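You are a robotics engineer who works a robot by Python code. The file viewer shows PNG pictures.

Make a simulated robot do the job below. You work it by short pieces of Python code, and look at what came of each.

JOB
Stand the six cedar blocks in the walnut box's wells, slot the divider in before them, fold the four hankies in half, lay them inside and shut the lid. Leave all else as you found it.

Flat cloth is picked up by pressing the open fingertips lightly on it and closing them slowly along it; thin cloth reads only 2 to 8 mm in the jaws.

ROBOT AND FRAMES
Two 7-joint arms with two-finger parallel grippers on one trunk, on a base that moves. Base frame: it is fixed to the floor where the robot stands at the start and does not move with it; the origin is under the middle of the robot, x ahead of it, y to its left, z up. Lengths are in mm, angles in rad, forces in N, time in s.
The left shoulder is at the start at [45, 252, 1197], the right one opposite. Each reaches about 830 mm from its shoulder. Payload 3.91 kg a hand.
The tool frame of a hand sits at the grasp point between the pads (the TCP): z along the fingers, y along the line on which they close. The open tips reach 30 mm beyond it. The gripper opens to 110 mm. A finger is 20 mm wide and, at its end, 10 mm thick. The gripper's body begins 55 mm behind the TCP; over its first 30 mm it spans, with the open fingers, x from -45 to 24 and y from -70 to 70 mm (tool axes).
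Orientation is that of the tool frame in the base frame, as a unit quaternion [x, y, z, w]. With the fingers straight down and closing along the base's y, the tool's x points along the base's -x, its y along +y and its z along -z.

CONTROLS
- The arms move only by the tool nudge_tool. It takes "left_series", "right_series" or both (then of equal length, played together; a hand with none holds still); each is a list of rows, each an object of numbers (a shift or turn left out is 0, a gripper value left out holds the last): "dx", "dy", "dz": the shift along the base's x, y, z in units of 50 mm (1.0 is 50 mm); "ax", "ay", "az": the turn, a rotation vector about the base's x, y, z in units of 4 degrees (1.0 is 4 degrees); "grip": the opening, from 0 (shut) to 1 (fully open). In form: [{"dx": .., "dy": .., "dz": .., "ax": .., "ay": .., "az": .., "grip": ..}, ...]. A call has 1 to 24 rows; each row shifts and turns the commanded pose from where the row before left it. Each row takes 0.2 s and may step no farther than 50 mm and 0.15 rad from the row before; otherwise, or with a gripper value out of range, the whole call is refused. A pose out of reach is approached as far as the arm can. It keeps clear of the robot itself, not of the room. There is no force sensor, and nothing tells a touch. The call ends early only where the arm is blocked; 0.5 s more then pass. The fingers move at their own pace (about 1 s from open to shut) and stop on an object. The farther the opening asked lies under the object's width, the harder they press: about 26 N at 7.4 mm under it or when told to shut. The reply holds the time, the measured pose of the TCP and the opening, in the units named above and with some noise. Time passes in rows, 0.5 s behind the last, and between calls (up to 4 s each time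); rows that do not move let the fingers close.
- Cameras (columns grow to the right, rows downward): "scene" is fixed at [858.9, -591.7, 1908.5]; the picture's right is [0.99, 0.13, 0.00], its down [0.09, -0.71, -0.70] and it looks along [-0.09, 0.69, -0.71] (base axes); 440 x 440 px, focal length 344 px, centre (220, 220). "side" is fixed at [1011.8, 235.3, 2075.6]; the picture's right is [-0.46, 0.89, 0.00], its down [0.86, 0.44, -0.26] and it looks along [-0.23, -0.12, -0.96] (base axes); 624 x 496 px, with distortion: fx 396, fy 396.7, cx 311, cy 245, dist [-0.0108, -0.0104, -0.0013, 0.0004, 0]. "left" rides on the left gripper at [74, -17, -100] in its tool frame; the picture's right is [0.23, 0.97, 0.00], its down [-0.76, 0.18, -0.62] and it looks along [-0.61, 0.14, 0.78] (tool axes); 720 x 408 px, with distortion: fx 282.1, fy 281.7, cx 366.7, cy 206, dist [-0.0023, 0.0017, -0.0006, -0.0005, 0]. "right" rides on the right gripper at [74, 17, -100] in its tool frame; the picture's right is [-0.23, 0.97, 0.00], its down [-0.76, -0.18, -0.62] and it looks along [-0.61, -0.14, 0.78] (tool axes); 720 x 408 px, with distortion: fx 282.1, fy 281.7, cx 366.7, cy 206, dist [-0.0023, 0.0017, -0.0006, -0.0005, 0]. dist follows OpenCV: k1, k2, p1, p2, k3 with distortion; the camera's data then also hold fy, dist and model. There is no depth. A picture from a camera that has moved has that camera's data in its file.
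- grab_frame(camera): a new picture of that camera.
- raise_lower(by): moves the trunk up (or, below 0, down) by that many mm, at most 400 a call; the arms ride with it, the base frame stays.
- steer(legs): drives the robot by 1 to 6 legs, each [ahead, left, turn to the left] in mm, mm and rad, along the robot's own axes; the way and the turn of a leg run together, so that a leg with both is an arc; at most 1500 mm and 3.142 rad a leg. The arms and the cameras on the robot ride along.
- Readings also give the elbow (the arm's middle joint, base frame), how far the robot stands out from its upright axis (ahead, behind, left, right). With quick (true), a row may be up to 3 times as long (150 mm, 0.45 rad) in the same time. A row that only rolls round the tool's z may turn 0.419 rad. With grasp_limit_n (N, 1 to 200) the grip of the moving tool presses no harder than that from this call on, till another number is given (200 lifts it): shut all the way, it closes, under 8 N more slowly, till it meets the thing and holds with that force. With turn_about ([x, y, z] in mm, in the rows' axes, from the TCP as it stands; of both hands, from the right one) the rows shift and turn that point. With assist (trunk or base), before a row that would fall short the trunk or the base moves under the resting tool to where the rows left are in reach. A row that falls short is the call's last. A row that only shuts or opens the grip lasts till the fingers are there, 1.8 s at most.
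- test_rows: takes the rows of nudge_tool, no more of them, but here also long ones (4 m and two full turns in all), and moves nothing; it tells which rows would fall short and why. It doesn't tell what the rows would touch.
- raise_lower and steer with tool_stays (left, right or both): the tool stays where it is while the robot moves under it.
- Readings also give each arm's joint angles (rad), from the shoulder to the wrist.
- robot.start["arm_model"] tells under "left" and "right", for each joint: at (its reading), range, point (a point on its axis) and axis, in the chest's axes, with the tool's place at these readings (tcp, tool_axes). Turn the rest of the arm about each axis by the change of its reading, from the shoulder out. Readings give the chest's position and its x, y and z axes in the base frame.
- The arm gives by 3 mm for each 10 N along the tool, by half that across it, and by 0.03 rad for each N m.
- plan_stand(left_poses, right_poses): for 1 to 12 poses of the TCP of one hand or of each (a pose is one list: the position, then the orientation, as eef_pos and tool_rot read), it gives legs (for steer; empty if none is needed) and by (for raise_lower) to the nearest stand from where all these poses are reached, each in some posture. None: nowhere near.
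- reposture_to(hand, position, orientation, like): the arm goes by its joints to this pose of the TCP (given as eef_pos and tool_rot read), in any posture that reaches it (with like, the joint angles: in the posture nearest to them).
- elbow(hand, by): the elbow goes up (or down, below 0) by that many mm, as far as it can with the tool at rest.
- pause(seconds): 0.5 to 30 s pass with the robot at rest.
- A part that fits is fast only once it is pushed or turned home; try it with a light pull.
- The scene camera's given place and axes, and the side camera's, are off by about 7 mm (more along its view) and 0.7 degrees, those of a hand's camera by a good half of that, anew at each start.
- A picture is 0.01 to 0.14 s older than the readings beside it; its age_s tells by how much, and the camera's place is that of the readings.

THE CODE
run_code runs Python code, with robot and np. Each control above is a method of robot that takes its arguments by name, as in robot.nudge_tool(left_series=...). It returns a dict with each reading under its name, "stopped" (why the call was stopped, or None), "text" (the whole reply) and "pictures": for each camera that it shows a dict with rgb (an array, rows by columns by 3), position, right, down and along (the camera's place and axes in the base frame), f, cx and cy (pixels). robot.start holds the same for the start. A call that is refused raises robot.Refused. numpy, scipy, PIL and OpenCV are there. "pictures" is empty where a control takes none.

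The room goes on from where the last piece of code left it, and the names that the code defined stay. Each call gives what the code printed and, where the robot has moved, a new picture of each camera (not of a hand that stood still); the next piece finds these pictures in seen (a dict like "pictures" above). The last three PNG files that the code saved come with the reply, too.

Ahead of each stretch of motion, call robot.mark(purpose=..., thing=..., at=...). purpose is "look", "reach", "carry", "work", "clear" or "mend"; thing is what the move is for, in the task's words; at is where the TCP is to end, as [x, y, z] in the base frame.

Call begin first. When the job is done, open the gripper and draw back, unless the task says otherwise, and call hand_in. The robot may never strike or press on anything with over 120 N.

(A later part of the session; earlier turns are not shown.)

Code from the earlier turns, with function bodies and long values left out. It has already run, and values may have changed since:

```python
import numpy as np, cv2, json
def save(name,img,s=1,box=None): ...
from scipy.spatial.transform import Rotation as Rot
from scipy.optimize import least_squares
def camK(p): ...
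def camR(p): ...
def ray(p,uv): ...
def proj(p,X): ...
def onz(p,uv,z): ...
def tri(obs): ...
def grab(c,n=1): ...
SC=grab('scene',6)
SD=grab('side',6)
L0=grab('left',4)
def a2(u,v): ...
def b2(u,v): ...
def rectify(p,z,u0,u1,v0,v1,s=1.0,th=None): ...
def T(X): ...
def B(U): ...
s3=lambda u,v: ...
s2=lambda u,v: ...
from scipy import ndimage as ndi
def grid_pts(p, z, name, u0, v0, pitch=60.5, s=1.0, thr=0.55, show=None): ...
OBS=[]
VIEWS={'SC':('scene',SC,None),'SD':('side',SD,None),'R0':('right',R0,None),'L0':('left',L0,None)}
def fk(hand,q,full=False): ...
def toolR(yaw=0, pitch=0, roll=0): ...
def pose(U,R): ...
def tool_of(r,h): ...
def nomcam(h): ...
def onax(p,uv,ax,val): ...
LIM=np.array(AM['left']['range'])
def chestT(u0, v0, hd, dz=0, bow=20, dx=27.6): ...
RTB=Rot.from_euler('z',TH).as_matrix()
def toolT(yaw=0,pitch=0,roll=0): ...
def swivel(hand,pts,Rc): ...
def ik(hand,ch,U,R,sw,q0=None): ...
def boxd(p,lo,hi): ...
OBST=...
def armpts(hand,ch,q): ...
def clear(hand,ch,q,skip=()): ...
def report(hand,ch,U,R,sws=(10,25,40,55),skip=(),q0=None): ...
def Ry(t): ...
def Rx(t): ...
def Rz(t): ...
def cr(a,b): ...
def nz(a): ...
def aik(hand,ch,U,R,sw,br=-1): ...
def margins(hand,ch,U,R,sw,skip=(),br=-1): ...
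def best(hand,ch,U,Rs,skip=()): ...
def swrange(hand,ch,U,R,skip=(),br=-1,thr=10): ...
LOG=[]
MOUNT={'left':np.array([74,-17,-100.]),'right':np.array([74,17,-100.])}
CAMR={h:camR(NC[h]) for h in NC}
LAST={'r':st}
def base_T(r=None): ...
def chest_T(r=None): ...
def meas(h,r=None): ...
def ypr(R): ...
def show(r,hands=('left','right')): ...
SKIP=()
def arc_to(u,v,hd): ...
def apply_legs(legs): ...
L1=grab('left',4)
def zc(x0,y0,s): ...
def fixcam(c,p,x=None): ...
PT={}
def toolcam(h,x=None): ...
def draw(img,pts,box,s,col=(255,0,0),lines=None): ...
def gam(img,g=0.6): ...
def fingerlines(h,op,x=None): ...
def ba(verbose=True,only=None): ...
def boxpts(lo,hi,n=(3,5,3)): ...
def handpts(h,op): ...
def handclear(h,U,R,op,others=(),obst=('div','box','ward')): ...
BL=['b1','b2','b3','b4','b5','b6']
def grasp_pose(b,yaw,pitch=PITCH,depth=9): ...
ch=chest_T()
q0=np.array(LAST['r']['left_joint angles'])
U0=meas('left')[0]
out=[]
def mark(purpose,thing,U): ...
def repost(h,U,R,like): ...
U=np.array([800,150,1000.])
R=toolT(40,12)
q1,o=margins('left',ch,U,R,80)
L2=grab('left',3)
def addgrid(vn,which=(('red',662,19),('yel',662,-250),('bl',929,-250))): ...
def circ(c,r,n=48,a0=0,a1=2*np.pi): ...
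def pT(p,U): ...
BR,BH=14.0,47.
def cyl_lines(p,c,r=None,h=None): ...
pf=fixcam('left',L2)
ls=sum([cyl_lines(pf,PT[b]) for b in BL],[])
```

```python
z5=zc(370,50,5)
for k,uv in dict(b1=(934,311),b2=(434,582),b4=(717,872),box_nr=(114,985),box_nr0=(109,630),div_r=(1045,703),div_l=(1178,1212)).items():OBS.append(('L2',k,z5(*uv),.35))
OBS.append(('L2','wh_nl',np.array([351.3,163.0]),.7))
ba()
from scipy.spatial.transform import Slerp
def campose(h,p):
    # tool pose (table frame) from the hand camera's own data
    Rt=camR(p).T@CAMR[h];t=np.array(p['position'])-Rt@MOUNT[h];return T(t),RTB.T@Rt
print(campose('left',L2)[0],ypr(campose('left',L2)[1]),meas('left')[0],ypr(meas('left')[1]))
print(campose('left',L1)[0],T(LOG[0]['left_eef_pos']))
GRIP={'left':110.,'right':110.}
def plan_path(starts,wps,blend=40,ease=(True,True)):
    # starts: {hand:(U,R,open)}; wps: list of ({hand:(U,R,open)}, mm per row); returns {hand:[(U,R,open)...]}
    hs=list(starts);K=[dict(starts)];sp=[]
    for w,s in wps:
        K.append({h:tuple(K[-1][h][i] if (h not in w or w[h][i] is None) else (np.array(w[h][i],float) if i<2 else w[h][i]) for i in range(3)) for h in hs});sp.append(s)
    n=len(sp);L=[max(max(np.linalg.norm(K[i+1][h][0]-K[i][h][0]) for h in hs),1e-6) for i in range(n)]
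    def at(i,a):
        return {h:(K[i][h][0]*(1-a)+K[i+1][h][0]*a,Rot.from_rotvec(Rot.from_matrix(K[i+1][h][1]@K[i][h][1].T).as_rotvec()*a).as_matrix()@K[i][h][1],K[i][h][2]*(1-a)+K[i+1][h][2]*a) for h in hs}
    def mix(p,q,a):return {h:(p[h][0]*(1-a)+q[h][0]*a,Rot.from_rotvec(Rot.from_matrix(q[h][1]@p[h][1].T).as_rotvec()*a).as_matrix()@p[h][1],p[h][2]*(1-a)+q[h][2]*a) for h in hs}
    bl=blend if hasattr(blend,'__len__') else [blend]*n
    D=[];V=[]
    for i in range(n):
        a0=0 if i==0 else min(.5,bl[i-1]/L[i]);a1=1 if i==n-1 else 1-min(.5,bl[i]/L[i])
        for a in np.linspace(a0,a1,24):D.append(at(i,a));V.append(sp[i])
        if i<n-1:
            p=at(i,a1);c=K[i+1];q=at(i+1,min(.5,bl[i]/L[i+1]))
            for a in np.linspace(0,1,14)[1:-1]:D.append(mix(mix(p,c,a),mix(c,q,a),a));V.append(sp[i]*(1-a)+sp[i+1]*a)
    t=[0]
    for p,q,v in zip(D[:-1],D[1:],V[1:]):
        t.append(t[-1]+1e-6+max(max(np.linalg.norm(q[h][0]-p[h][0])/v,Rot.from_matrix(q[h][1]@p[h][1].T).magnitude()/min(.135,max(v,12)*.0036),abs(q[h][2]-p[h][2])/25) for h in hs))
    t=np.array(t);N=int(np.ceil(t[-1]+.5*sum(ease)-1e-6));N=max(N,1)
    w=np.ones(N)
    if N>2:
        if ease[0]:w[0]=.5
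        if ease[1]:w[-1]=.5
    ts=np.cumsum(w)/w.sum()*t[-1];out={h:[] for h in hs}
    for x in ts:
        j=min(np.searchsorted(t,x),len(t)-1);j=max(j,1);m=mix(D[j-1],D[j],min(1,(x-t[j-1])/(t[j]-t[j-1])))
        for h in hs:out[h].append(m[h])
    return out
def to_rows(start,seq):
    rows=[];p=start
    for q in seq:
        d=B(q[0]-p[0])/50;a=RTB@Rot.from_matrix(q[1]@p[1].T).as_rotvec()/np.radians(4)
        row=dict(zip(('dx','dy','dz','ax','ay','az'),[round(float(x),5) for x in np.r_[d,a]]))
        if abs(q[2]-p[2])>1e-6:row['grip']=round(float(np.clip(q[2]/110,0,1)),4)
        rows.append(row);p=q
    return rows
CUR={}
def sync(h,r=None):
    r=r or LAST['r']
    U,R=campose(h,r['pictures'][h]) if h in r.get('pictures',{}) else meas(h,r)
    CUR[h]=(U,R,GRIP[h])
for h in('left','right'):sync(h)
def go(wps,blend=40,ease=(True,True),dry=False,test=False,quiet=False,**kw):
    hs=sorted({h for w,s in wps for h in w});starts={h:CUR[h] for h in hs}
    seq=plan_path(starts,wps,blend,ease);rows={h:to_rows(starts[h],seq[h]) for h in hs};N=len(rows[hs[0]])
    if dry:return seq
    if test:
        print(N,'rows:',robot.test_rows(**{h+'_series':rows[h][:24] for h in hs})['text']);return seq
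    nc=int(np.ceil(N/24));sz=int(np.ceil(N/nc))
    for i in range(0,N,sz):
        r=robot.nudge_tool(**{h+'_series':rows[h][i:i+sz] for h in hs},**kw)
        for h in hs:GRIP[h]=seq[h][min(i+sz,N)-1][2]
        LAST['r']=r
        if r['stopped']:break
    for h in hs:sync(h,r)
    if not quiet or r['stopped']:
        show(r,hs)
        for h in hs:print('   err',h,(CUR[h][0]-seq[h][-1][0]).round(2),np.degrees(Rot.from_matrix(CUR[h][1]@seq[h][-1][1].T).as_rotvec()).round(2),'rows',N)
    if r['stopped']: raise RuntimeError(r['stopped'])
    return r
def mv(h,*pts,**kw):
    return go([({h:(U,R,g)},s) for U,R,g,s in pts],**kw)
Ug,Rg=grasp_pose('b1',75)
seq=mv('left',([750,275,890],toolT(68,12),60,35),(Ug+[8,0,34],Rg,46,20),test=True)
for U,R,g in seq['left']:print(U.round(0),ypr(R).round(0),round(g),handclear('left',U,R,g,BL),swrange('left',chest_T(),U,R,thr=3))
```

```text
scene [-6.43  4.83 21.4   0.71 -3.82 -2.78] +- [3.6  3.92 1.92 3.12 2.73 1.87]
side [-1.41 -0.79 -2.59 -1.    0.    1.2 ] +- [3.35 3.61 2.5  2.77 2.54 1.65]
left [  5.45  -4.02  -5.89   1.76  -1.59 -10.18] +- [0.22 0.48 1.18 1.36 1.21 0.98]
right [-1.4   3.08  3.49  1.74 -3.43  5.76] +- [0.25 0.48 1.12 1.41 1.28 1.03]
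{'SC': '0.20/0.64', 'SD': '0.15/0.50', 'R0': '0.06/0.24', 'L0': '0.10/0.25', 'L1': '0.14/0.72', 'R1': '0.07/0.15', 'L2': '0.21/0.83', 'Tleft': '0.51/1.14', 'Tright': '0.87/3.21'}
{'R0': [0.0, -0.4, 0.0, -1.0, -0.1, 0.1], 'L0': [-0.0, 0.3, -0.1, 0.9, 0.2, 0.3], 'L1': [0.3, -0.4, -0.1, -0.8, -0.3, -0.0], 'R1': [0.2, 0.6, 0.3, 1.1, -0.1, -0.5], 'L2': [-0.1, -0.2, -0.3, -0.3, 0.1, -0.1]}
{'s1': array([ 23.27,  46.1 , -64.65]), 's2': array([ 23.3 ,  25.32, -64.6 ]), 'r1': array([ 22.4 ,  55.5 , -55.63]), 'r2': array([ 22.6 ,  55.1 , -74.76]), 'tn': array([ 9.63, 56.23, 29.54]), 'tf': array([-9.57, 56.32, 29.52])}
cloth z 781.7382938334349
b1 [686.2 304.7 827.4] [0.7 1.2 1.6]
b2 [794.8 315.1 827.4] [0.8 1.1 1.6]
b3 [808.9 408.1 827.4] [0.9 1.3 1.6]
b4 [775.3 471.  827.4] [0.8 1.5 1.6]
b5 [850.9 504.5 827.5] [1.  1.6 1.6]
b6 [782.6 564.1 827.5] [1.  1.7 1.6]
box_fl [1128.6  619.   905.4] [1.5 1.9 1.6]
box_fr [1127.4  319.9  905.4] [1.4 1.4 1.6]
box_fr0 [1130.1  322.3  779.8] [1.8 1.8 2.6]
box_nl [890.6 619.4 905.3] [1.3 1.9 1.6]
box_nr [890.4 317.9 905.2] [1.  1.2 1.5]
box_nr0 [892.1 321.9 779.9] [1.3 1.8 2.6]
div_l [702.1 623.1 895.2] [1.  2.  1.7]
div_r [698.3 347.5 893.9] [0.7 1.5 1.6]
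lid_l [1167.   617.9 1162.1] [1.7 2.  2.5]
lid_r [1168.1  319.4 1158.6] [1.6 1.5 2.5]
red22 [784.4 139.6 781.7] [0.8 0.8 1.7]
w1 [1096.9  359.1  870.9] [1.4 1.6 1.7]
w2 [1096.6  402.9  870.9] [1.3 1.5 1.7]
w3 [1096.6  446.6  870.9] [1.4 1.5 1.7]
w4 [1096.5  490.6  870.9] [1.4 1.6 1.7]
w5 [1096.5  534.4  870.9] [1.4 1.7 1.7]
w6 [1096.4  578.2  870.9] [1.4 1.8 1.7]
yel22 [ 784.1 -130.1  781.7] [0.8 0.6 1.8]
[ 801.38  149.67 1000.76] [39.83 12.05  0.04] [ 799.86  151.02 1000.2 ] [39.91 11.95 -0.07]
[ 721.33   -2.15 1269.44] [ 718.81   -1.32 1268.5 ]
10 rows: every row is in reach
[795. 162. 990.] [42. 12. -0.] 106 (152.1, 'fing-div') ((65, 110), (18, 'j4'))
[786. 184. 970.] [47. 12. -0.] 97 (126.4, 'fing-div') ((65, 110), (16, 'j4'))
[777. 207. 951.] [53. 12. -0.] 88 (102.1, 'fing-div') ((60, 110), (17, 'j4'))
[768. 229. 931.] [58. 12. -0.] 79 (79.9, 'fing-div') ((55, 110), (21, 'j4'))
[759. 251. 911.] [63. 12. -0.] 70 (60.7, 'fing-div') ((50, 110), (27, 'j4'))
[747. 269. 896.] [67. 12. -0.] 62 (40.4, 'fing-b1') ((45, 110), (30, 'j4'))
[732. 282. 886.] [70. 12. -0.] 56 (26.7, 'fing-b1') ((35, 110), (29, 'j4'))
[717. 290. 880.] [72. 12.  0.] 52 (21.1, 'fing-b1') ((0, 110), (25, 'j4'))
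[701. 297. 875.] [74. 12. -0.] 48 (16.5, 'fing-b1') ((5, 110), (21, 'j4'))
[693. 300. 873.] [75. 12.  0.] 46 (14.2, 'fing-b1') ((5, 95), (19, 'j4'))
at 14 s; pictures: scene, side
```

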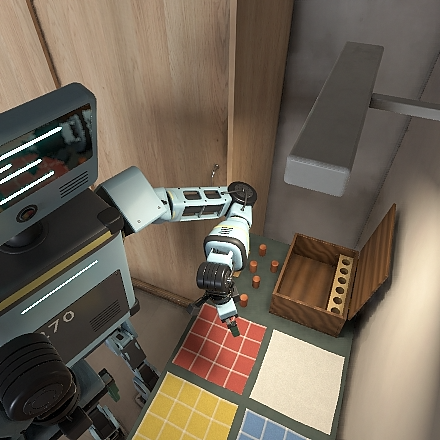

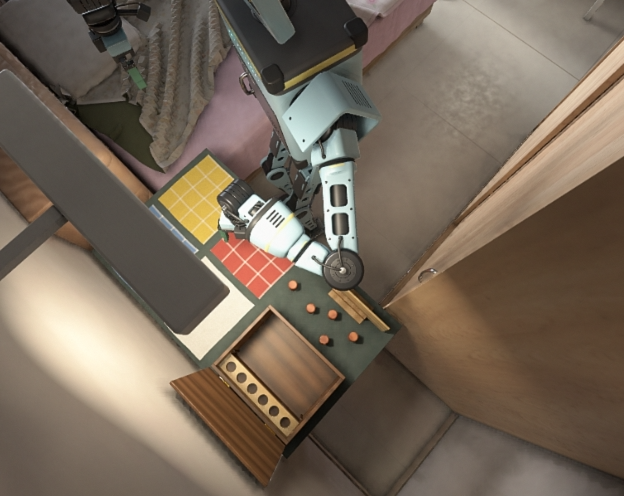

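```python
mark('reach','cedar block',Ug)
r=mv('left',([750,275,890],toolT(68,12),60,35),(Ug+[5,0,32],Rg,46,20))
L3=grab('left',3);VIEWS['L3']=('left',L3,None);pf=fixcam('left',L3)
ls=sum([cyl_lines(pf,PT[b],13.5,46.5) for b in BL],[])+[(l,(255,255,0)) for l in fingerlines('left',46)]
ls.append(pT(pf,[PT['div_r']*[1,1,0]+[0,0,783],PT['div_r'],PT['div_l']]))
save('a.png',draw(L3['rgb'],[],(180,60,500,320),4,(0,255,255),ls))
```

```text
t 17.2 stopped None base [428.  -53.9 -18.5] chest [ 407.6  -46.8 1262.4] bow 7.1 out [398.0, 280.0, 654.0, 457.0]
  left [690.1 300.7 869. ] ypr [75.2 11.9 -0. ] open 45.6 q [ 0.42  1.61 -1.26  2.44  0.66 -1.17  2.78] sw 124 elbow [ 625.  498. 1245.] {'ward': 37, 'handle': 43}
   err left [ 0.02  0.19 -1.99] [-0.12  0.02  0.16] rows 10
at 17 s; pictures: scene, left, side, a.png
```

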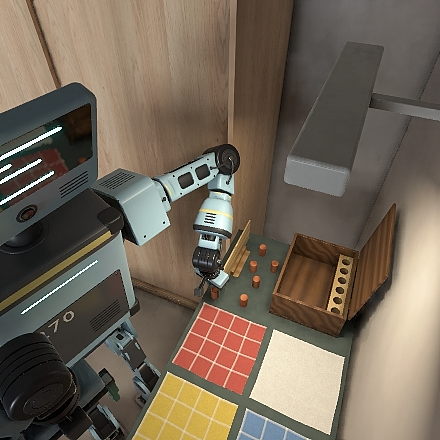

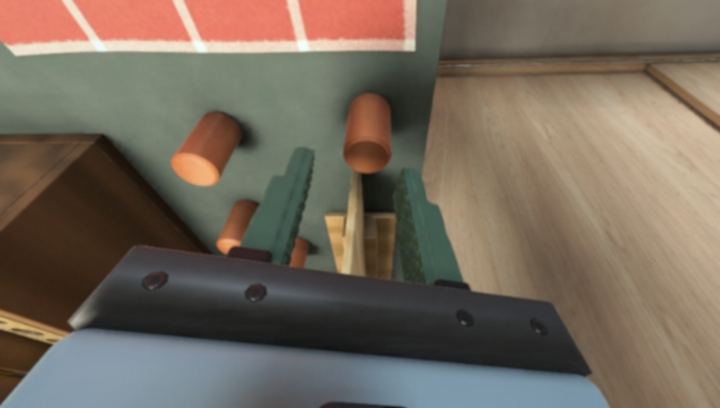

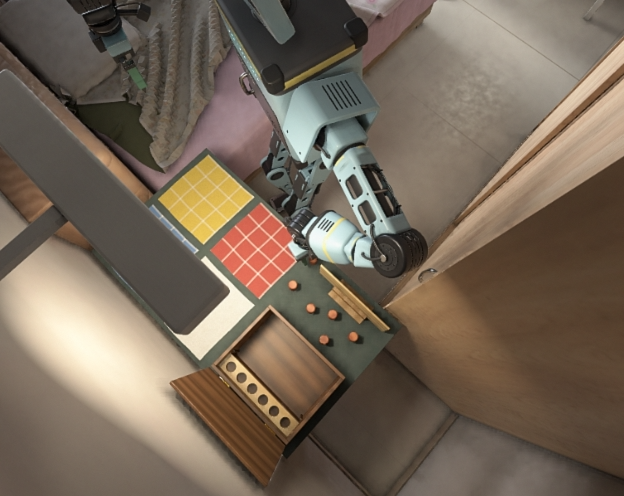

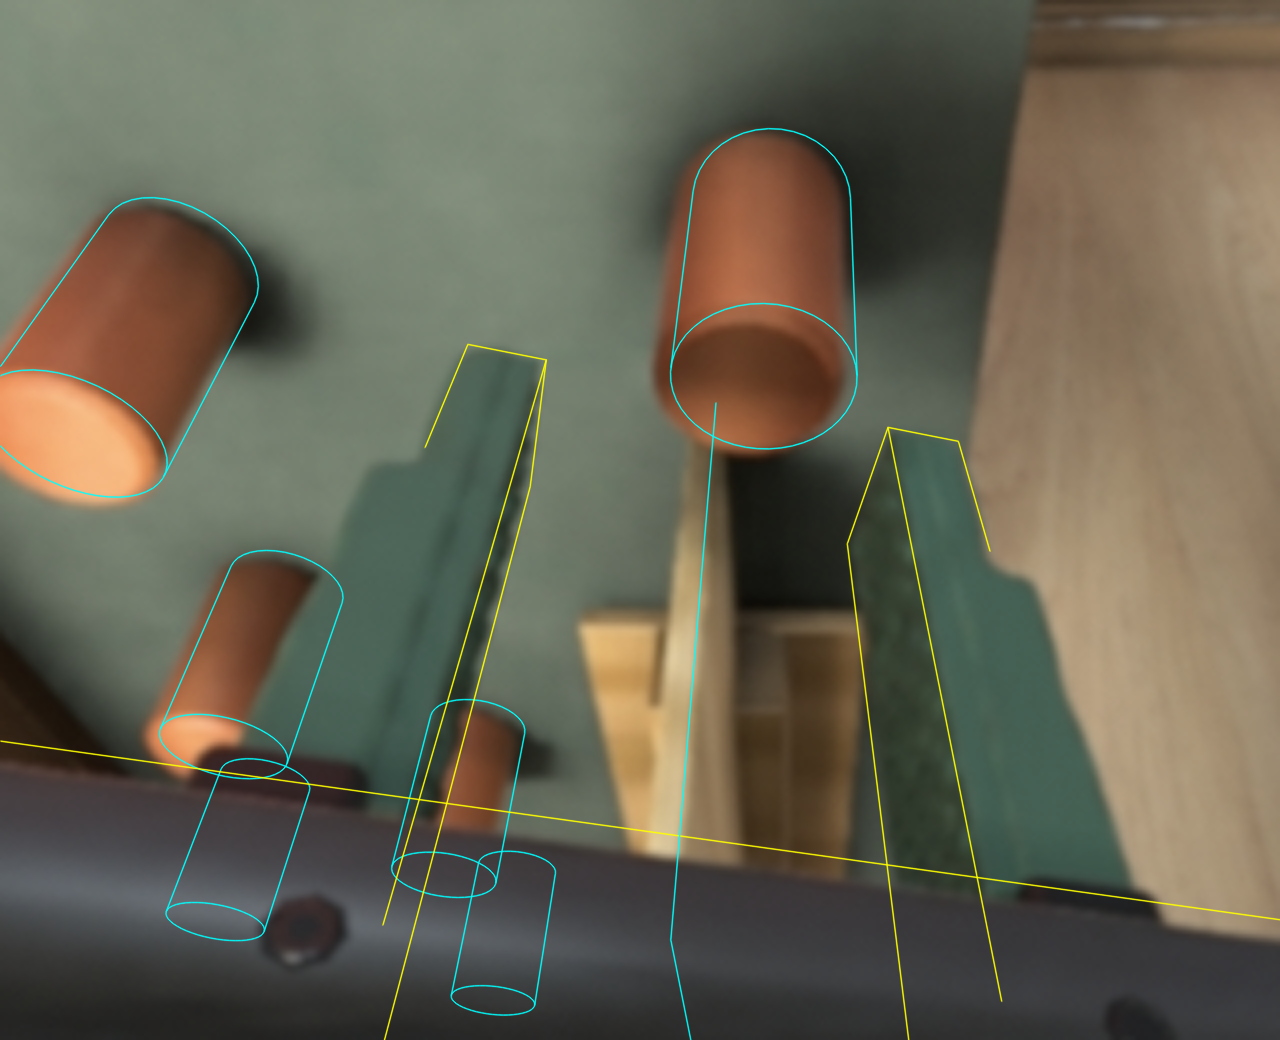

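```python
def edge_pts(img,curve,rng=5,chan=None,sign=0):
    # strongest edge along the normals of a projected curve
    g=img.astype(np.float32) if chan is None else chan(img.astype(np.float32))[...,None]
    t=np.gradient(curve,axis=0);t/=np.linalg.norm(t,axis=1)[:,None]+1e-9;n=np.stack([t[:,1],-t[:,0]],1)
    s=np.arange(-rng,rng+.01,.25);Pp=curve[:,None,:]+n[:,None,:]*s[None,:,None]
    v=np.stack([ndi.map_coordinates(g[...,k],[Pp[...,1],Pp[...,0]],order=1,mode='nearest') for k in range(g.shape[2])],-1)
    d=ndi.gaussian_filter1d(v,3,axis=1,order=1,mode='nearest');m=np.linalg.norm(d,axis=2) if sign==0 else sign*d[...,0]
    j=m.argmax(1);ok=(j>1)&(j<len(s)-2)
    return curve+n*s[j][:,None],n,m.max(1)*ok
orange=lambda g:(g[...,0]-g[...,1])/(g[...,0]+g[...,1]+25)*200
def silh(p,c,r,h):
    a=pT(p,np.vstack([circ(c,r,72),circ(c-[0,0,h],r,72)])).astype(np.float32);hl=cv2.convexHull(a)[:,0,:].astype(float)
    hl=np.vstack([hl,hl[:1]]);s=np.r_[0,np.cumsum(np.linalg.norm(np.diff(hl,axis=0),axis=1))];x=np.linspace(0,s[-1],90,endpoint=False)
    return np.stack([np.interp(x,s,hl[:,0]),np.interp(x,s,hl[:,1])],1),hl
def fit_block(views,c,r,h,free=(0,1),it=3,mask=None):
    x=np.r_[c,r,h].astype(float);free=list(free)
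    for k in range(it):
        E=[]
        for p in views:
            cv_,_=silh(p,x[:3],x[3],x[4]);e,n,m=edge_pts(p['rgb'],cv_,6 if k==0 else 3,orange);ok=m>.45*np.percentile(m,70)
            if mask is not None: ok&=mask(e)
            E.append(e[ok])
        def f(y):
            z=x.copy();z[free]=y;o=[]
            for p,e in zip(views,E):
                hl=silh(p,z[:3],z[3],z[4])[1];a=hl[:-1];d=hl[1:]-a;nn=np.stack([d[:,1],-d[:,0]],1)/(np.linalg.norm(d,axis=1)[:,None]+1e-9)
                if ((a.mean(0)-a)*nn).sum()>0:nn=-nn
                o.append(((e[:,None,:]-a[None])*nn[None]).sum(2).max(1))
            return np.concatenate(o)
        s=least_squares(f,x[free],loss='cauchy',f_scale=.5,diff_step=None,x_scale=1,jac=lambda y:np.stack([(f(y+.1*e)-f(y-.1*e))/.2 for e in np.eye(len(y))],1));x[free]=s.x
    return x,float(np.median(np.abs(s.fun)))
for vn in('L1','L2','L3'):
    p=fixcam('left',VIEWS[vn][1])
    for b in('b1','b2'):
        if vn=='L1' and b=='b1':continue
        print(vn,b,fit_block([p],PT[b],13.5,46,(0,1,3,4)))
def jac(h,q):
    p,R,pts,axs=fk(h,q,True);return p,R,np.vstack([np.cross(axs,p-pts).T/1000,axs.T])
def simulate(h,q,seq,ch,W=None,k=0,qr=None):
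    q=np.array(q,float);W=np.ones(7) if W is None else np.array(W);out=[]
    for U,R,g in seq:
        t=ch[1].T@(U-ch[0]);Rt=ch[1].T@R
        for it in range(8):
            p,Rq,J=jac(h,q);e=np.r_[(t-p)/1000,Rot.from_matrix(Rt@Rq.T).as_rotvec()]*(1/max(1,5-it))
            Jp=(J/W).T@np.linalg.inv((J/W)@J.T+1e-6*np.eye(6));dq=Jp@e
            if k and it<5:dq+=(np.eye(7)-Jp@J)@((qr-q)*k/5)
            q=np.clip(q+dq,LIM[:,0],LIM[:,1])
        out.append(q.copy())
    return out
ch=chest_T();qa=LOG[-2]['left_joint angles']
print(simulate('left',qa,seq['left'],ch)[-1],LOG[-1]['left_joint angles'])
```

```text
L1 b2 (array([795.99, 315.59, 827.42,  14.74,  42.48]), 0.20392665318492575)
L2 b1 (array([686.22, 306.14, 827.45,  14.39,  47.21]), 0.37729901351963957)
L2 b2 (array([794.94, 316.78, 827.42,  14.16,  44.67]), 0.24608143436169438)
L3 b1 (array([688.13, 305.32, 827.45,  14.19,  46.24]), 0.5405911464960594)
L3 b2 (array([798.5 , 317.25, 827.42,  13.94,  46.81]), 0.26506236740054717)
[ 0.46  1.61 -1.3   2.44  0.68 -1.17  2.76] [0.421, 1.606, -1.265, 2.436, 0.661, -1.169, 2.777]
at 17 s; pictures: none, as the robot has not moved
```

```python
BR,BH=14.0,46.
OBS[:]=[o for o in OBS if not(o[0]=='L2' and o[1] in('b1','b2'))]
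def add_block_obs(vn,b,sig=.35):
    c,p0,_=VIEWS[vn];p=fixcam(c,p0);x,e=fit_block([p],PT[b],BR,BH,(0,1,2))
    OBS.append((vn,b,pT(p,x[:3])[0],sig));return x[:3],e
for vn in('L2','L3'):
    for b in('b1','b2'):print(vn,b,add_block_obs(vn,b))
z4=zc(180,60,4)
ba(only=('b','w','div'))
def rehearse(h,wps,ch=None,q=None,start=None,blend=40,others=(),obst=('div','box','ward'),every=1,skip=None):
    ch=ch or chest_T();q=LAST['r'][h+'_joint angles'] if q is None else q
    seq=plan_path({h:start or CUR[h]},[({h:(U,R,g)},s) for U,R,g,s in wps],blend)[h];qs=simulate(h,q,seq,ch)
    worst={}
    for i,((U,R,g),qq) in enumerate(zip(seq,qs)):
        o=clear(h,ch,qq,SKIP if skip is None else skip);lm=np.minimum(qq-LIM[:,0],LIM[:,1]-qq);p,_,pts,_=fk(h,qq,True);hc=handclear(h,U,R,g,others,obst)
        for k,v in o.items():worst[k]=min(worst.get(k,1e9),v)
        worst['lim']=min(worst.get('lim',1e9),lm.min()*100);worst['hand']=min(worst.get('hand',1e9),hc[0])
        if every and(i%every==0 or i==len(seq)-1):print(U.round(0),ypr(R).round(0),'sw %.0f'%swivel(h,pts,ch[1]),'j%d %.2f'%(lm.argmin()+1,lm.min()),'err %.0f'%np.linalg.norm(ch[1]@p+ch[0]-U),{k:int(v) for k,v in o.items() if v<50},hc)
    print('worst',{k:int(v) for k,v in worst.items() if v<80},'rows',len(seq))
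    return qs[-1],seq[-1]
Ug,Rg=grasp_pose('b1',75)
q,s=rehearse('left',[(Ug,Rg,46,12),(Ug+[4,0,25],Rg,28,15),([770,290,925],toolT(50,12),28,35),([880,340,985],toolT(15,12),28,35)],others=BL[1:],blend=[0,20,40,40])
ch1=chestT(465,-10,-38,58.7,7.1,-21)
def carry_over(st_,cha,chb):
    M=chb[1]@cha[1].T;return (M@(st_[0]-cha[0])+chb[0],M@st_[1],st_[2])
s1=carry_over(s,chest_T(),ch1);print(s1[0],ypr(s1[1]))
```

```text
L2 b1 (array([687.45, 299.93, 834.42]), 0.3813478020357651)
L2 b2 (array([795.44, 318.31, 826.24]), 0.24590567380704909)
L3 b1 (array([688.1 , 304.19, 828.92]), 0.5070661625981391)
L3 b2 (array([797.56, 316.45, 828.16]), 0.260699240332537)
scene [-6.47  4.97 22.06  0.9  -4.4  -2.84] +- [3.6  3.91 1.86 3.12 2.73 1.88]
side [-2.34 -0.6  -1.15 -0.82 -0.04  0.57] +- [3.34 3.59 2.37 2.76 2.55 1.63]
left [  5.53  -4.24  -5.45   2.99  -1.02 -10.8 ] +- [0.22 0.48 1.   1.28 1.18 0.95]
right [-1.43  2.86  3.88  2.75 -3.69  5.15] +- [0.25 0.47 0.96 1.33 1.28 1.01]
{'SC': '0.19/0.62', 'SD': '0.17/0.69', 'R0': '0.06/0.21', 'L0': '0.10/0.23', 'L1': '0.16/0.75', 'R1': '0.08/0.15', 'L2': '0.22/0.85', 'L3': '0.13/0.19', 'Tleft': '0.48/1.01', 'Tright': '0.90/3.20'}
{'R0': [0.0, -0.3, 0.1, -0.8, -0.0, 0.1], 'L0': [-0.0, 0.3, -0.1, 1.0, 0.2, 0.3], 'L1': [0.4, -0.3, -0.2, -0.9, -0.4, -0.2], 'R1': [0.3, 0.5, 0.2, 0.9, -0.2, -0.6], 'L2': [-0.6, -0.2, -0.2, -0.1, 0.5, 0.1], 'L3': [0.5, -0.1, 0.1, -0.1, -0.2, -0.2]}
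{'s1': array([ 23.34,  45.93, -64.38]), 's2': array([ 23.37,  25.23, -64.33]), 'r1': array([ 22.45,  55.31, -55.39]), 'r2': array([ 22.66,  54.92, -74.44]), 'tn': array([ 9.6 , 56.07, 29.53]), 'tf': array([-9.55, 56.16, 29.51])}
cloth z 782.097206463815
b1 [687.5 304.2 829. ] [0.5 1.  1.4]
b2 [795.6 315.3 829.1] [0.7 1.  1.3]
b3 [809.6 407.2 828.9] [0.9 1.3 1.4]
b4 [776.1 469.6 828.9] [0.7 1.4 1.4]
b5 [851.7 503.3 829. ] [0.9 1.5 1.4]
b6 [783.5 562.8 829. ] [0.9 1.6 1.4]
box_fl [1129.1  618.1  905.9] [1.4 1.8 1.4]
box_fr [1127.8  319.4  905.9] [1.4 1.3 1.4]
box_fr0 [1130.6  321.8  780.6] [1.8 1.8 2.5]
box_nl [891.5 618.5 905.8] [1.3 1.8 1.4]
box_nr [890.9 317.4 905.7] [0.9 1.1 1.4]
box_nr0 [892.7 321.5 780.6] [1.3 1.8 2.5]
div_l [703.3 622.3 895.6] [0.8 1.9 1.4]
div_r [699.3 347.1 894. ] [0.6 1.5 1.5]
w1 [1097.2  358.5  871.8] [1.4 1.5 1.5]
w2 [1097.   402.2  871.8] [1.3 1.4 1.5]
w3 [1097.   445.8  871.8] [1.3 1.5 1.5]
w4 [1096.9  489.7  871.8] [1.3 1.6 1.5]
w5 [1097.   533.4  871.8] [1.3 1.7 1.5]
w6 [1096.9  577.2  871.8] [1.3 1.7 1.5]
[689. 301. 863.] [75. 12. -0.] sw 124 j4 0.09 err 0 {'ward': 38, 'handle': 41} (30.2, 'motor-div')
[688. 300. 852.] [75. 12. -0.] sw 125 j4 0.12 err 0 {'ward': 39, 'handle': 36} (20.6, 'motor-div')
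[686. 300. 841.] [75. 12. -0.] sw 125 j4 0.15 err 0 {'ward': 40, 'handle': 33} (13.0, 'motor-div')
[688. 300. 853.] [75. 12.  0.] sw 124 j4 0.12 err 0 {'ward': 39, 'handle': 37} (21.5, 'motor-div')
[699. 299. 872.] [72. 12.  0.] sw 123 j4 0.09 err 0 {'ward': 38, 'handle': 43} (24.9, 'fing-div')
[721. 296. 888.] [66. 12.  0.] sw 119 j4 0.09 err 0 {'ward': 37, 'handle': 48} (22.3, 'fing-div')
[742. 294. 904.] [59. 12.  0.] sw 116 j4 0.10 err 0 {'ward': 37} (31.0, 'fing-div')
[763. 294. 919.] [52. 12.  0.] sw 114 j4 0.12 err 0 {'ward': 36} (50.4, 'fing-div')
[785. 298. 933.] [45. 12.  0.] sw 113 j4 0.15 err 0 {'ward': 36} (66.7, 'fing-div')
[806. 306. 945.] [39. 12.  0.] sw 112 j4 0.20 err 0 {'ward': 35} (61.9, 'fing-box')
[827. 316. 956.] [32. 12.  0.] sw 112 j4 0.26 err 0 {'ward': 35} (46.7, 'fing-box')
[848. 326. 968.] [25. 12. -0.] sw 111 j4 0.32 err 0 {'ward': 34} (41.0, 'fing-box')
[869. 335. 979.] [18. 12.  0.] sw 109 j4 0.39 err 0 {'ward': 35} (46.6, 'fing-box')
[880. 340. 985.] [15. 12.  0.] sw 108 j4 0.43 err 0 {'ward': 35} (50.3, 'fing-box')
worst {'ward': 34, 'handle': 33, 'lim': 8, 'hand': 13} rows 14
[1023.28  208.83  985.09] [-4.59 12.01 -0.01]
at 17 s; pictures: none, as the robot has not moved
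```

```python
SCf=fixcam('scene',SC);SDf=fixcam('side',SD)
def wl(p):
    L=[(pT(p,np.linspace([642,610,0],[642,610,1900],40)),(255,0,0)),(pT(p,np.linspace([642,610,1245],[200,610,1245],20)),(255,255,0)),(pT(p,np.linspace([642,610,60],[0,610,60],20)),(255,0,0))]
    L.append((pT(p,[[571,610,1160],[571,572,1150],[571,572,1020],[571,610,1010]]),(0,255,255)))
    return L
save('a.png',draw(SC['rgb'],[],(130,60,290,320),4,lines=wl(SCf)))
save('b.png',draw(SD['rgb'],[],(350,130,624,350),4,lines=wl(SDf)))
p=fixcam('left',L0);save('c.png',np.vstack([draw(L0['rgb'],[],(300,0,720,300),2,lines=wl(p)[:1]),draw(L2['rgb'],[],(300,108,720,408),2,lines=[(pT(fixcam('left',L2),np.linspace([642,610,300],[642,610,1000],40)),(255,0,0))])]))
```

```text
at 17 s; pictures: a.png, b.png, c.png
```

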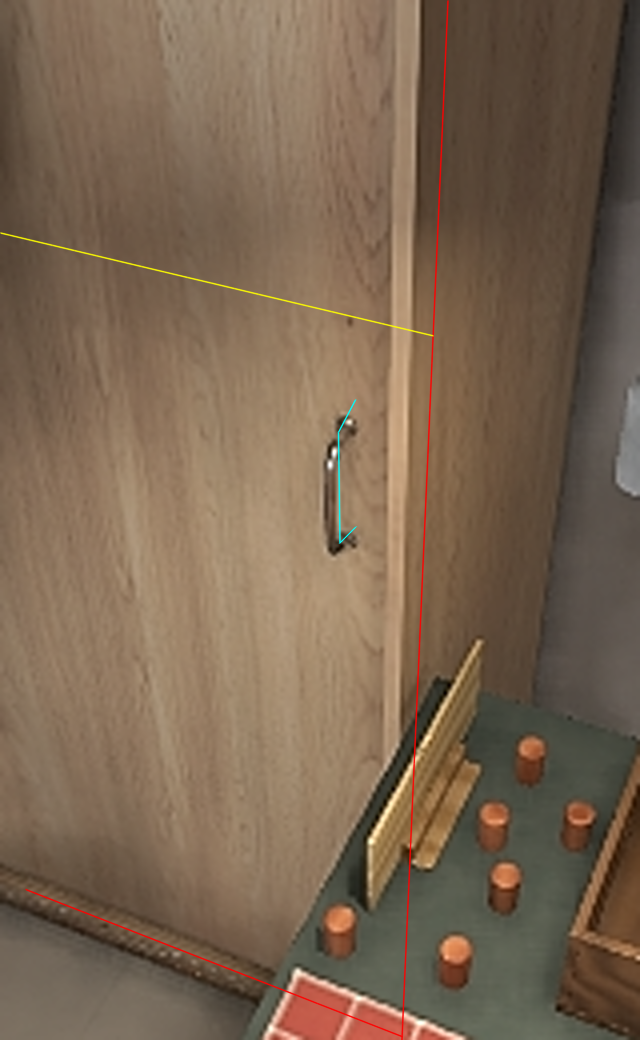

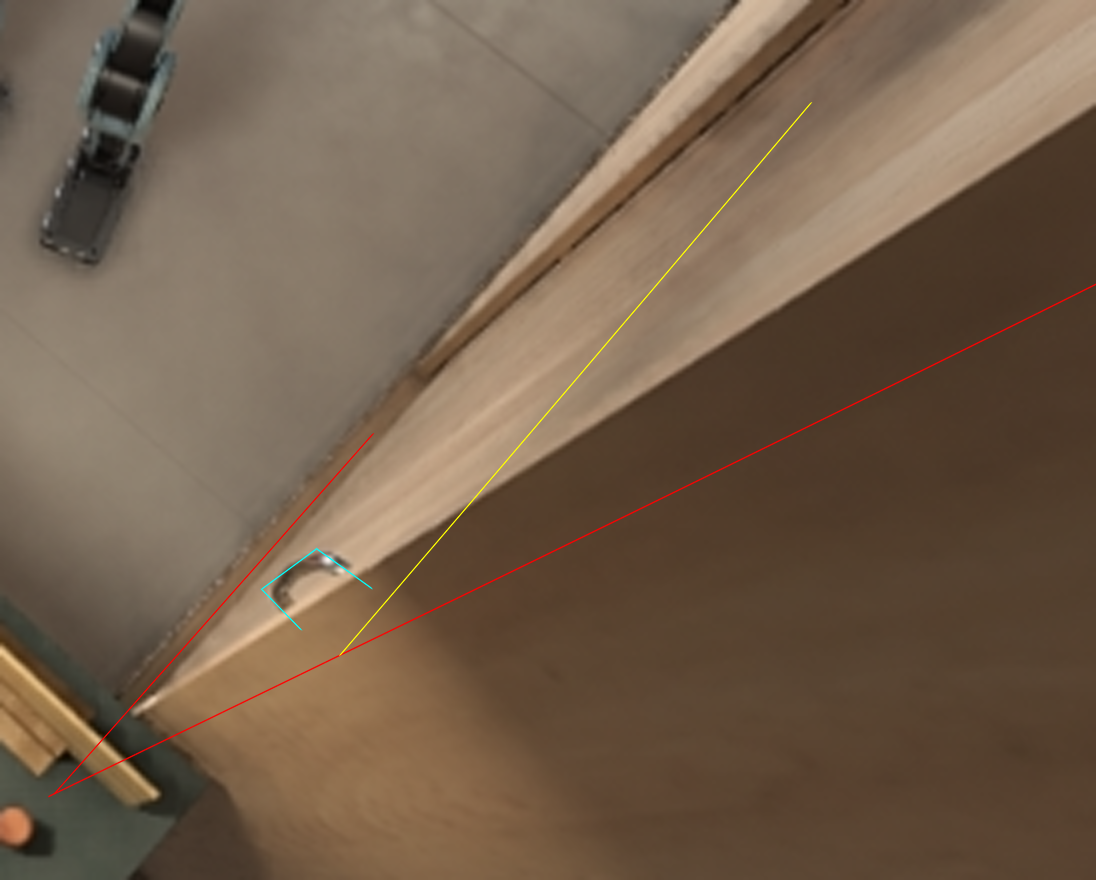

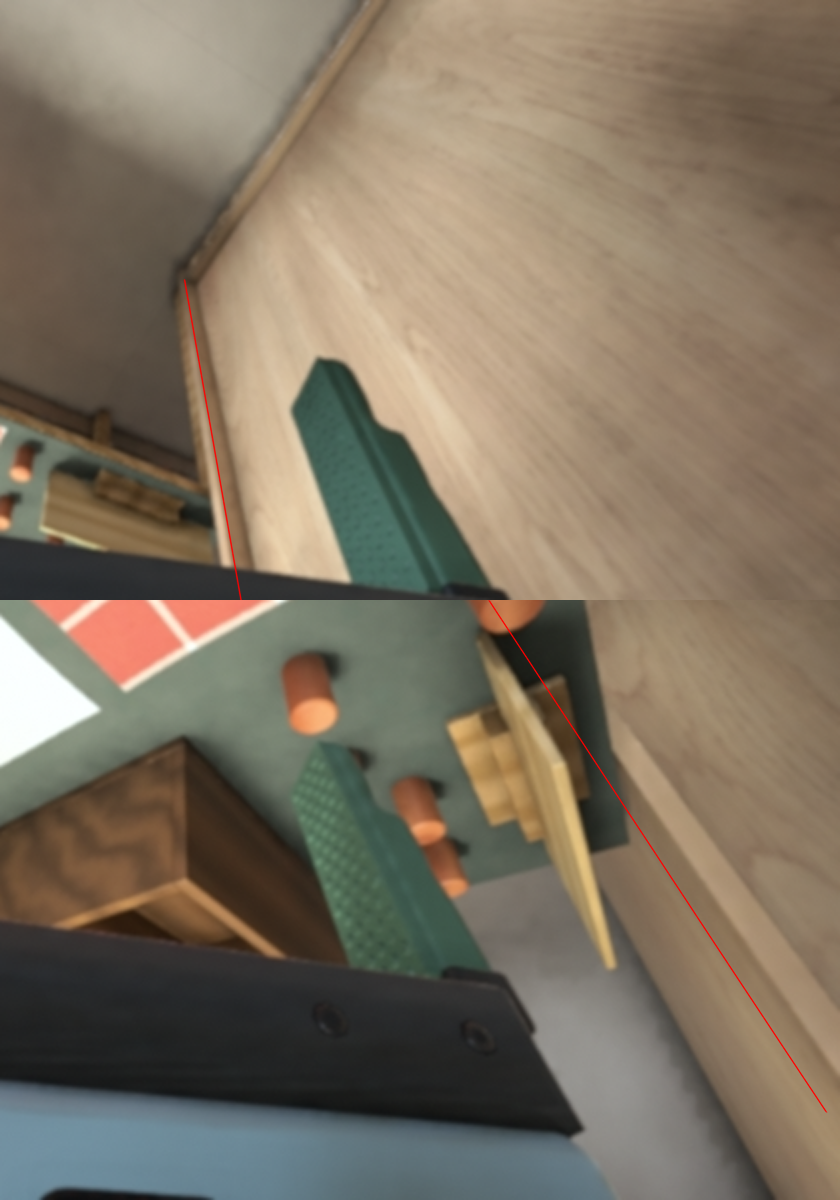

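```python
def vline(obs):
    A=[];b=[]
    for p,uv in obs:
        o,v=ray(p,uv);o=T(o);v=T(v);n=nz(np.array([-v[1],v[0]]));A.append(n);b.append(n@o[:2])
    x=np.linalg.lstsq(np.array(A),np.array(b),rcond=None)[0];return x,np.array(A)@x-b
za=zc(130,60,4);zb=zc(350,130,4);zl=zc(300,108,2)
print('outer corner',vline([(SCf,za(418,20)),(SCf,za(403,720)),(SDf,zb(1096,105)),(SDf,zb(135,716)),(fixcam('left',L2),zl(640,205)),(fixcam('left',L2),zl(840,478))]))
for a,b in(((347,424),(345,565)),((352,542),(288,607)),((331,462),(318,556)),((333,545),(274,588))):
    X,e=tri([(SCf,za(*a)),(SDf,zb(*b))]);print(T(X),e)
print(T(onz(SDf,zb(420,372),60)),T(onz(SDf,zb(140,705),60)),T(onz(SDf,zb(730,0),0)),T(onz(SDf,zb(120,690),0)))
```

```text
outer corner (array([635.19, 581.16]), array([-3.45,  2.77, -1.03,  1.22,  2.66, -2.09]))
[ 568.35  591.72 1145.69] [2.6, 2.6]
[ 568.45  595.18 1003.64] [5.3, 5.3]
[ 559.56  579.18 1108.12] [0.8, 0.8]
[ 560.73  578.97 1007.59] [0.2, 0.2]
[-110.84  603.41   60.  ] [484.73 617.27  60.  ] [-918.76  587.21    0.  ] [475.14 588.87   0.  ]
at 17 s; pictures: none, as the robot has not moved
```

```python
OBST.update({'ward':([-2000,591,0],[637,1300,2200]),'trim':([605,580,0],[637,620,2200]),'handle':([553,565,995],[577,600,1155])})
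def armpts(hand,ch,q):
    pc,Rc=ch;p,Rq,pts,_=fk(hand,q,True)
    S,E,W=pts[1],pts[3],pts[5]
    sp=[(S,80)]+[(S+(E-S)*a,55) for a in(.3,.5,.7)]+[(E,72)]+[(E+(W-E)*a,r) for a,r in((.25,62),(.45,80),(.6,80),(.72,72),(1,52))]
    c=np.array([a for a,b in sp]);return c,c@Rc.T+pc,np.array([b for a,b in sp])
q,s=rehearse('left',[(Ug,Rg,46,12),(Ug+[2,-2,22],Rg,28,15),([750,235,900],toolT(55,12),28,30),([830,250,940],toolT(35,12),28,35)],others=BL[1:],blend=[0,20,40,40])
for S1 in((465,-10,-38),(470,-10,-45),(480,0,-42),(455,-20,-42)):
    ch1=chestT(*S1,58.7,7.1,-21);s1=carry_over(s,chest_T(),ch1);print(S1,s1[0],ypr(s1[1]))
    qq=q;ss=s1;left=BL[1:]
    for b,yaw,w in(('b1',0,'w1'),('b2',15,'w2'),('b3',0,'w3'),('b5',0,'w4'),('b4',0,'w5'),('b6',0,'w6')):
        wp=[];Rw=toolT(0,12);Uw=PT[w]+[0,0,16]-Rw@[0,0,21]
        if b!='b1':
            U_,R_=grasp_pose(b,yaw);left=[x for x in left if x!=b]
            wp+=[([1060,ss[0][1],965],Rw,40,35),([870,U_[1],965],R_,44,40),(U_+[0,0,45],R_,44,35),(U_,R_,44,15),(U_+[0,0,45],R_,28,25),([840,U_[1],985],R_,28,35)]
        else: wp+=[([1000,280,985],Rw,28,35)]
        wp+=[(Uw+[-15,0,72],Rw,28,40),(Uw,Rw,28,15)]
        print(' ',b,end=' ');qq,ss=rehearse('left',wp,ch1,qq,ss,every=0,others=left,blend=30);print('     sw %.0f'%swivel('left',fk('left',qq,True)[2],ch1[1]),qq)
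```

```text
[689. 301. 863.] [75. 12. -0.] sw 124 j4 0.09 err 0 {'ward': 21, 'handle': 47, 'trim': 10} (30.0, 'motor-div')
[688. 300. 852.] [75. 12. -0.] sw 125 j4 0.12 err 0 {'ward': 22, 'handle': 42, 'trim': 11} (20.1, 'motor-div')
[686. 300. 841.] [75. 12.  0.] sw 125 j4 0.15 err 0 {'ward': 24, 'handle': 38, 'trim': 13} (12.9, 'motor-div')
[688. 298. 856.] [75. 12.  0.] sw 124 j4 0.11 err 0 {'ward': 22, 'handle': 43, 'trim': 11} (24.3, 'motor-div')
[701. 285. 870.] [71. 12.  0.] sw 119 j4 0.08 err 0 {'ward': 23, 'handle': 43, 'trim': 12} (36.7, 'fing-div')
[719. 266. 881.] [65. 12.  0.] sw 111 j4 0.08 err 0 {'ward': 27, 'handle': 42, 'trim': 16} (52.0, 'fing-div')
[739. 250. 893.] [59. 12.  0.] sw 105 j4 0.08 err 0 {'ward': 33, 'handle': 44, 'trim': 22} (66.1, 'fing-b2')
[762. 241. 905.] [52. 12.  0.] sw 102 j4 0.11 err 0 {'ward': 36, 'handle': 48, 'trim': 25} (69.5, 'fing-b2')
[788. 242. 919.] [45. 12.  0.] sw 100 j4 0.15 err 0 {'ward': 37, 'trim': 26} (70.6, 'fing-b2')
[816. 247. 933.] [38. 12. -0.] sw 99 j4 0.21 err 0 {'ward': 36, 'trim': 25} (81.1, 'fing-b2')
[830. 250. 940.] [35. 12.  0.] sw 98 j4 0.24 err 0 {'ward': 36, 'trim': 25} (72.5, 'fing-box')
worst {'ward': 21, 'handle': 38, 'trim': 10, 'lim': 7, 'hand': 12} rows 11
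(465, -10, -38) [946.   140.8  940.09] [15.41 12.01 -0.01]
  b1 worst {'lim': 23, 'hand': 0} rows 13
     sw 124 [ 0.67  1.7  -1.22  1.57  1.56 -0.73  0.61]
  b2 worst {'ward': 65, 'trim': 56, 'lim': 0, 'hand': 0} rows 28
     sw 131 [ 0.53  1.75 -1.18  1.49  1.75 -0.64  0.42]
  b3 worst {'ward': 9, 'trim': 0, 'lim': 15, 'hand': 0} rows 27
     sw -157 [-0.97  2.26 -0.78  1.39  1.05  0.53  1.85]
  b5 worst {'lim': 15, 'hand': 0} rows 26
     sw -156 [-0.99  2.16 -0.8   1.26  0.97  0.61  1.88]
  b4 worst {'lim': 11, 'hand': 0} rows 28
     sw -155 [-1.04  2.06 -0.79  1.09  0.89  0.68  1.94]
  b6 worst {'ward': 54, 'trim': 52, 'lim': 1, 'hand': 0} rows 28
     sw -156 [-1.14  1.93 -0.7   0.88  0.78  0.78  2.01]
(470, -10, -45) [965.8   81.05 940.09] [ 8.41 12.01 -0.01]
  b1 worst {'lim': 20, 'hand': 0} rows 14
     sw 139 [ 0.66  1.87 -1.43  1.65  1.69 -0.52  0.6 ]
  b2 worst {'ward': 69, 'trim': 61, 'lim': 0, 'hand': 0} rows 28
     sw -163 [-0.75  2.17 -0.92  1.57  1.11  0.41  1.72]
  b3 worst {'lim': 15, 'hand': 0} rows 27
     sw -160 [-0.76  2.1  -0.98  1.45  1.05  0.5   1.74]
  b5 worst {'lim': 34, 'hand': 0} rows 26
     sw -158 [-0.76  2.01 -1.02  1.32  0.98  0.58  1.78]
  b4 worst {'lim': 32, 'hand': 0} rows 28
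     sw -157 [-0.76  1.91 -1.06  1.15  0.89  0.66  1.85]
  b6 worst {'ward': 54, 'trim': 52, 'lim': 40, 'hand': 0} rows 28
     sw -158 [-0.74  1.78 -1.06  0.93  0.76  0.76  1.94]
(480, 0, -42) [970.35 116.88 940.09] [11.41 12.01 -0.01]
  b1 worst {'lim': 21, 'hand': 0} rows 13
     sw 133 [ 0.64  1.82 -1.33  1.69  1.57 -0.6   0.7 ]
  b2 worst {'ward': 73, 'trim': 64, 'lim': 0, 'hand': 0} rows 28
     sw 143 [ 0.44  1.87 -1.27  1.61  1.84 -0.47  0.45]
  b3 worst {'ward': 5, 'trim': -4, 'lim': 8, 'hand': 0} rows 27
     sw -165 [-0.73  2.14 -0.89  1.51  0.96  0.41  1.79]
  b5 worst {'lim': 25, 'hand': 0} rows 26
     sw -164 [-0.71  2.06 -0.95  1.38  0.87  0.49  1.84]
  b4 worst {'ward': 5, 'handle': 37, 'trim': -5, 'lim': 5, 'hand': 0} rows 28
     sw -164 [-0.69  1.96 -0.99  1.23  0.77  0.57  1.9 ]
  b6 worst {'ward': 54, 'trim': 52, 'lim': 27, 'hand': 0} rows 28
     sw -164 [-0.68  1.85 -1.01  1.04  0.66  0.67  1.97]
(455, -20, -42) [945.35  96.88 940.09] [11.41 12.01 -0.01]
  b1 worst {'lim': 23, 'hand': 0} rows 14
     sw 132 [ 0.68  1.78 -1.35  1.55  1.69 -0.63  0.53]
  b2 worst {'ward': 72, 'trim': 63, 'lim': 0, 'hand': 0} rows 28
     sw 139 [ 0.56  1.81 -1.34  1.46  1.93 -0.55  0.29]
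  b3 worst {'ward': 23, 'trim': 12, 'lim': 15, 'hand': 0} rows 27
     sw -160 [-0.86  2.12 -0.85  1.34  0.93  0.52  1.89]
  b5 worst {'lim': 28, 'hand': 0} rows 26
     sw -160 [-0.87  2.03 -0.87  1.2   0.84  0.6   1.94]
  b4 worst {'lim': 26, 'hand': 0} rows 28
     sw -161 [-0.88  1.91 -0.86  1.02  0.72  0.68  2.01]
  b6 worst {'ward': 54, 'trim': 52, 'lim': 21, 'hand': 0} rows 28
     sw -168 [-0.94  1.75 -0.71  0.76  0.49  0.79  2.13]
at 17 s; pictures: none, as the robot has not moved
```

```python
def grip(h,op,rows=1,**kw):
    hs=[h] if isinstance(h,str) else h
    r=robot.nudge_tool(**{k+'_series':[{'grip':float(op/110)}]*rows for k in hs},**kw)
    LAST['r']=r
    for k in hs:GRIP[k]=op;sync(k,r)
    print('grip',[(k,r[k+'_opening'],CUR[k][0].round(1)) for k in hs],r['stopped'],r['time_s']);return r
Ug,Rg=grasp_pose('b1',75);Ug=Ug+[.4,.3,0]
mark('reach','cedar block',Ug)
r=mv('left',(Ug,Rg,46,12))
r=grip('left',18)
L4=grab('left',2);UG=CUR['left']
mark('carry','cedar block',PT['w1']+[0,0,36])
r=mv('left',(Ug+[2,-2,22],Rg,None,15),([750,235,900],toolT(55,12),None,30),([830,250,940],toolT(35,12),None,35),blend=[20,40,40])
L5=grab('left',2)
save('a.png',np.hstack([draw(L4['rgb'],[],(270,100,450,280),4),draw(L5['rgb'],[],(270,100,450,280),4)]))
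```

```text
t 18.4 stopped None base [428.  -53.9 -18.5] chest [ 407.8  -46.7 1262.4] bow 7.1 out [398.0, 280.0, 652.0, 457.0]
  left [688.9 299.  841.9] ypr [75.2 11.9 -0. ] open 45.6 q [ 0.39  1.54 -1.29  2.37  0.6  -1.15  2.79] sw 125 elbow [ 630.  495. 1224.] {'ward': 23, 'handle': 38, 'trim': 12}
   err left [ 2.11 -1.33  1.38] [-0.12  0.02  0.16] rows 4
grip [('left', 26.7, array([688.8, 298.9, 841.9]))] None 19.0
t 21.3 stopped None base [428.  -53.9 -18.5] chest [ 407.7  -46.7 1262.4] bow 7.1 out [398.0, 280.0, 651.0, 457.0]
  left [827.4 250.8 939.7] ypr [35.2 12.1 -0.1] open 26.7 q [ 0.68  1.48 -1.01  2.29  0.99 -1.34  1.83] sw 99 elbow [ 653.  486. 1220.] {'ward': 35, 'trim': 24}
   err left [-2.57  0.78 -0.3 ] [ 0.   -0.12  0.22] rows 9
at 21 s; pictures: scene, left, side, a.png
```

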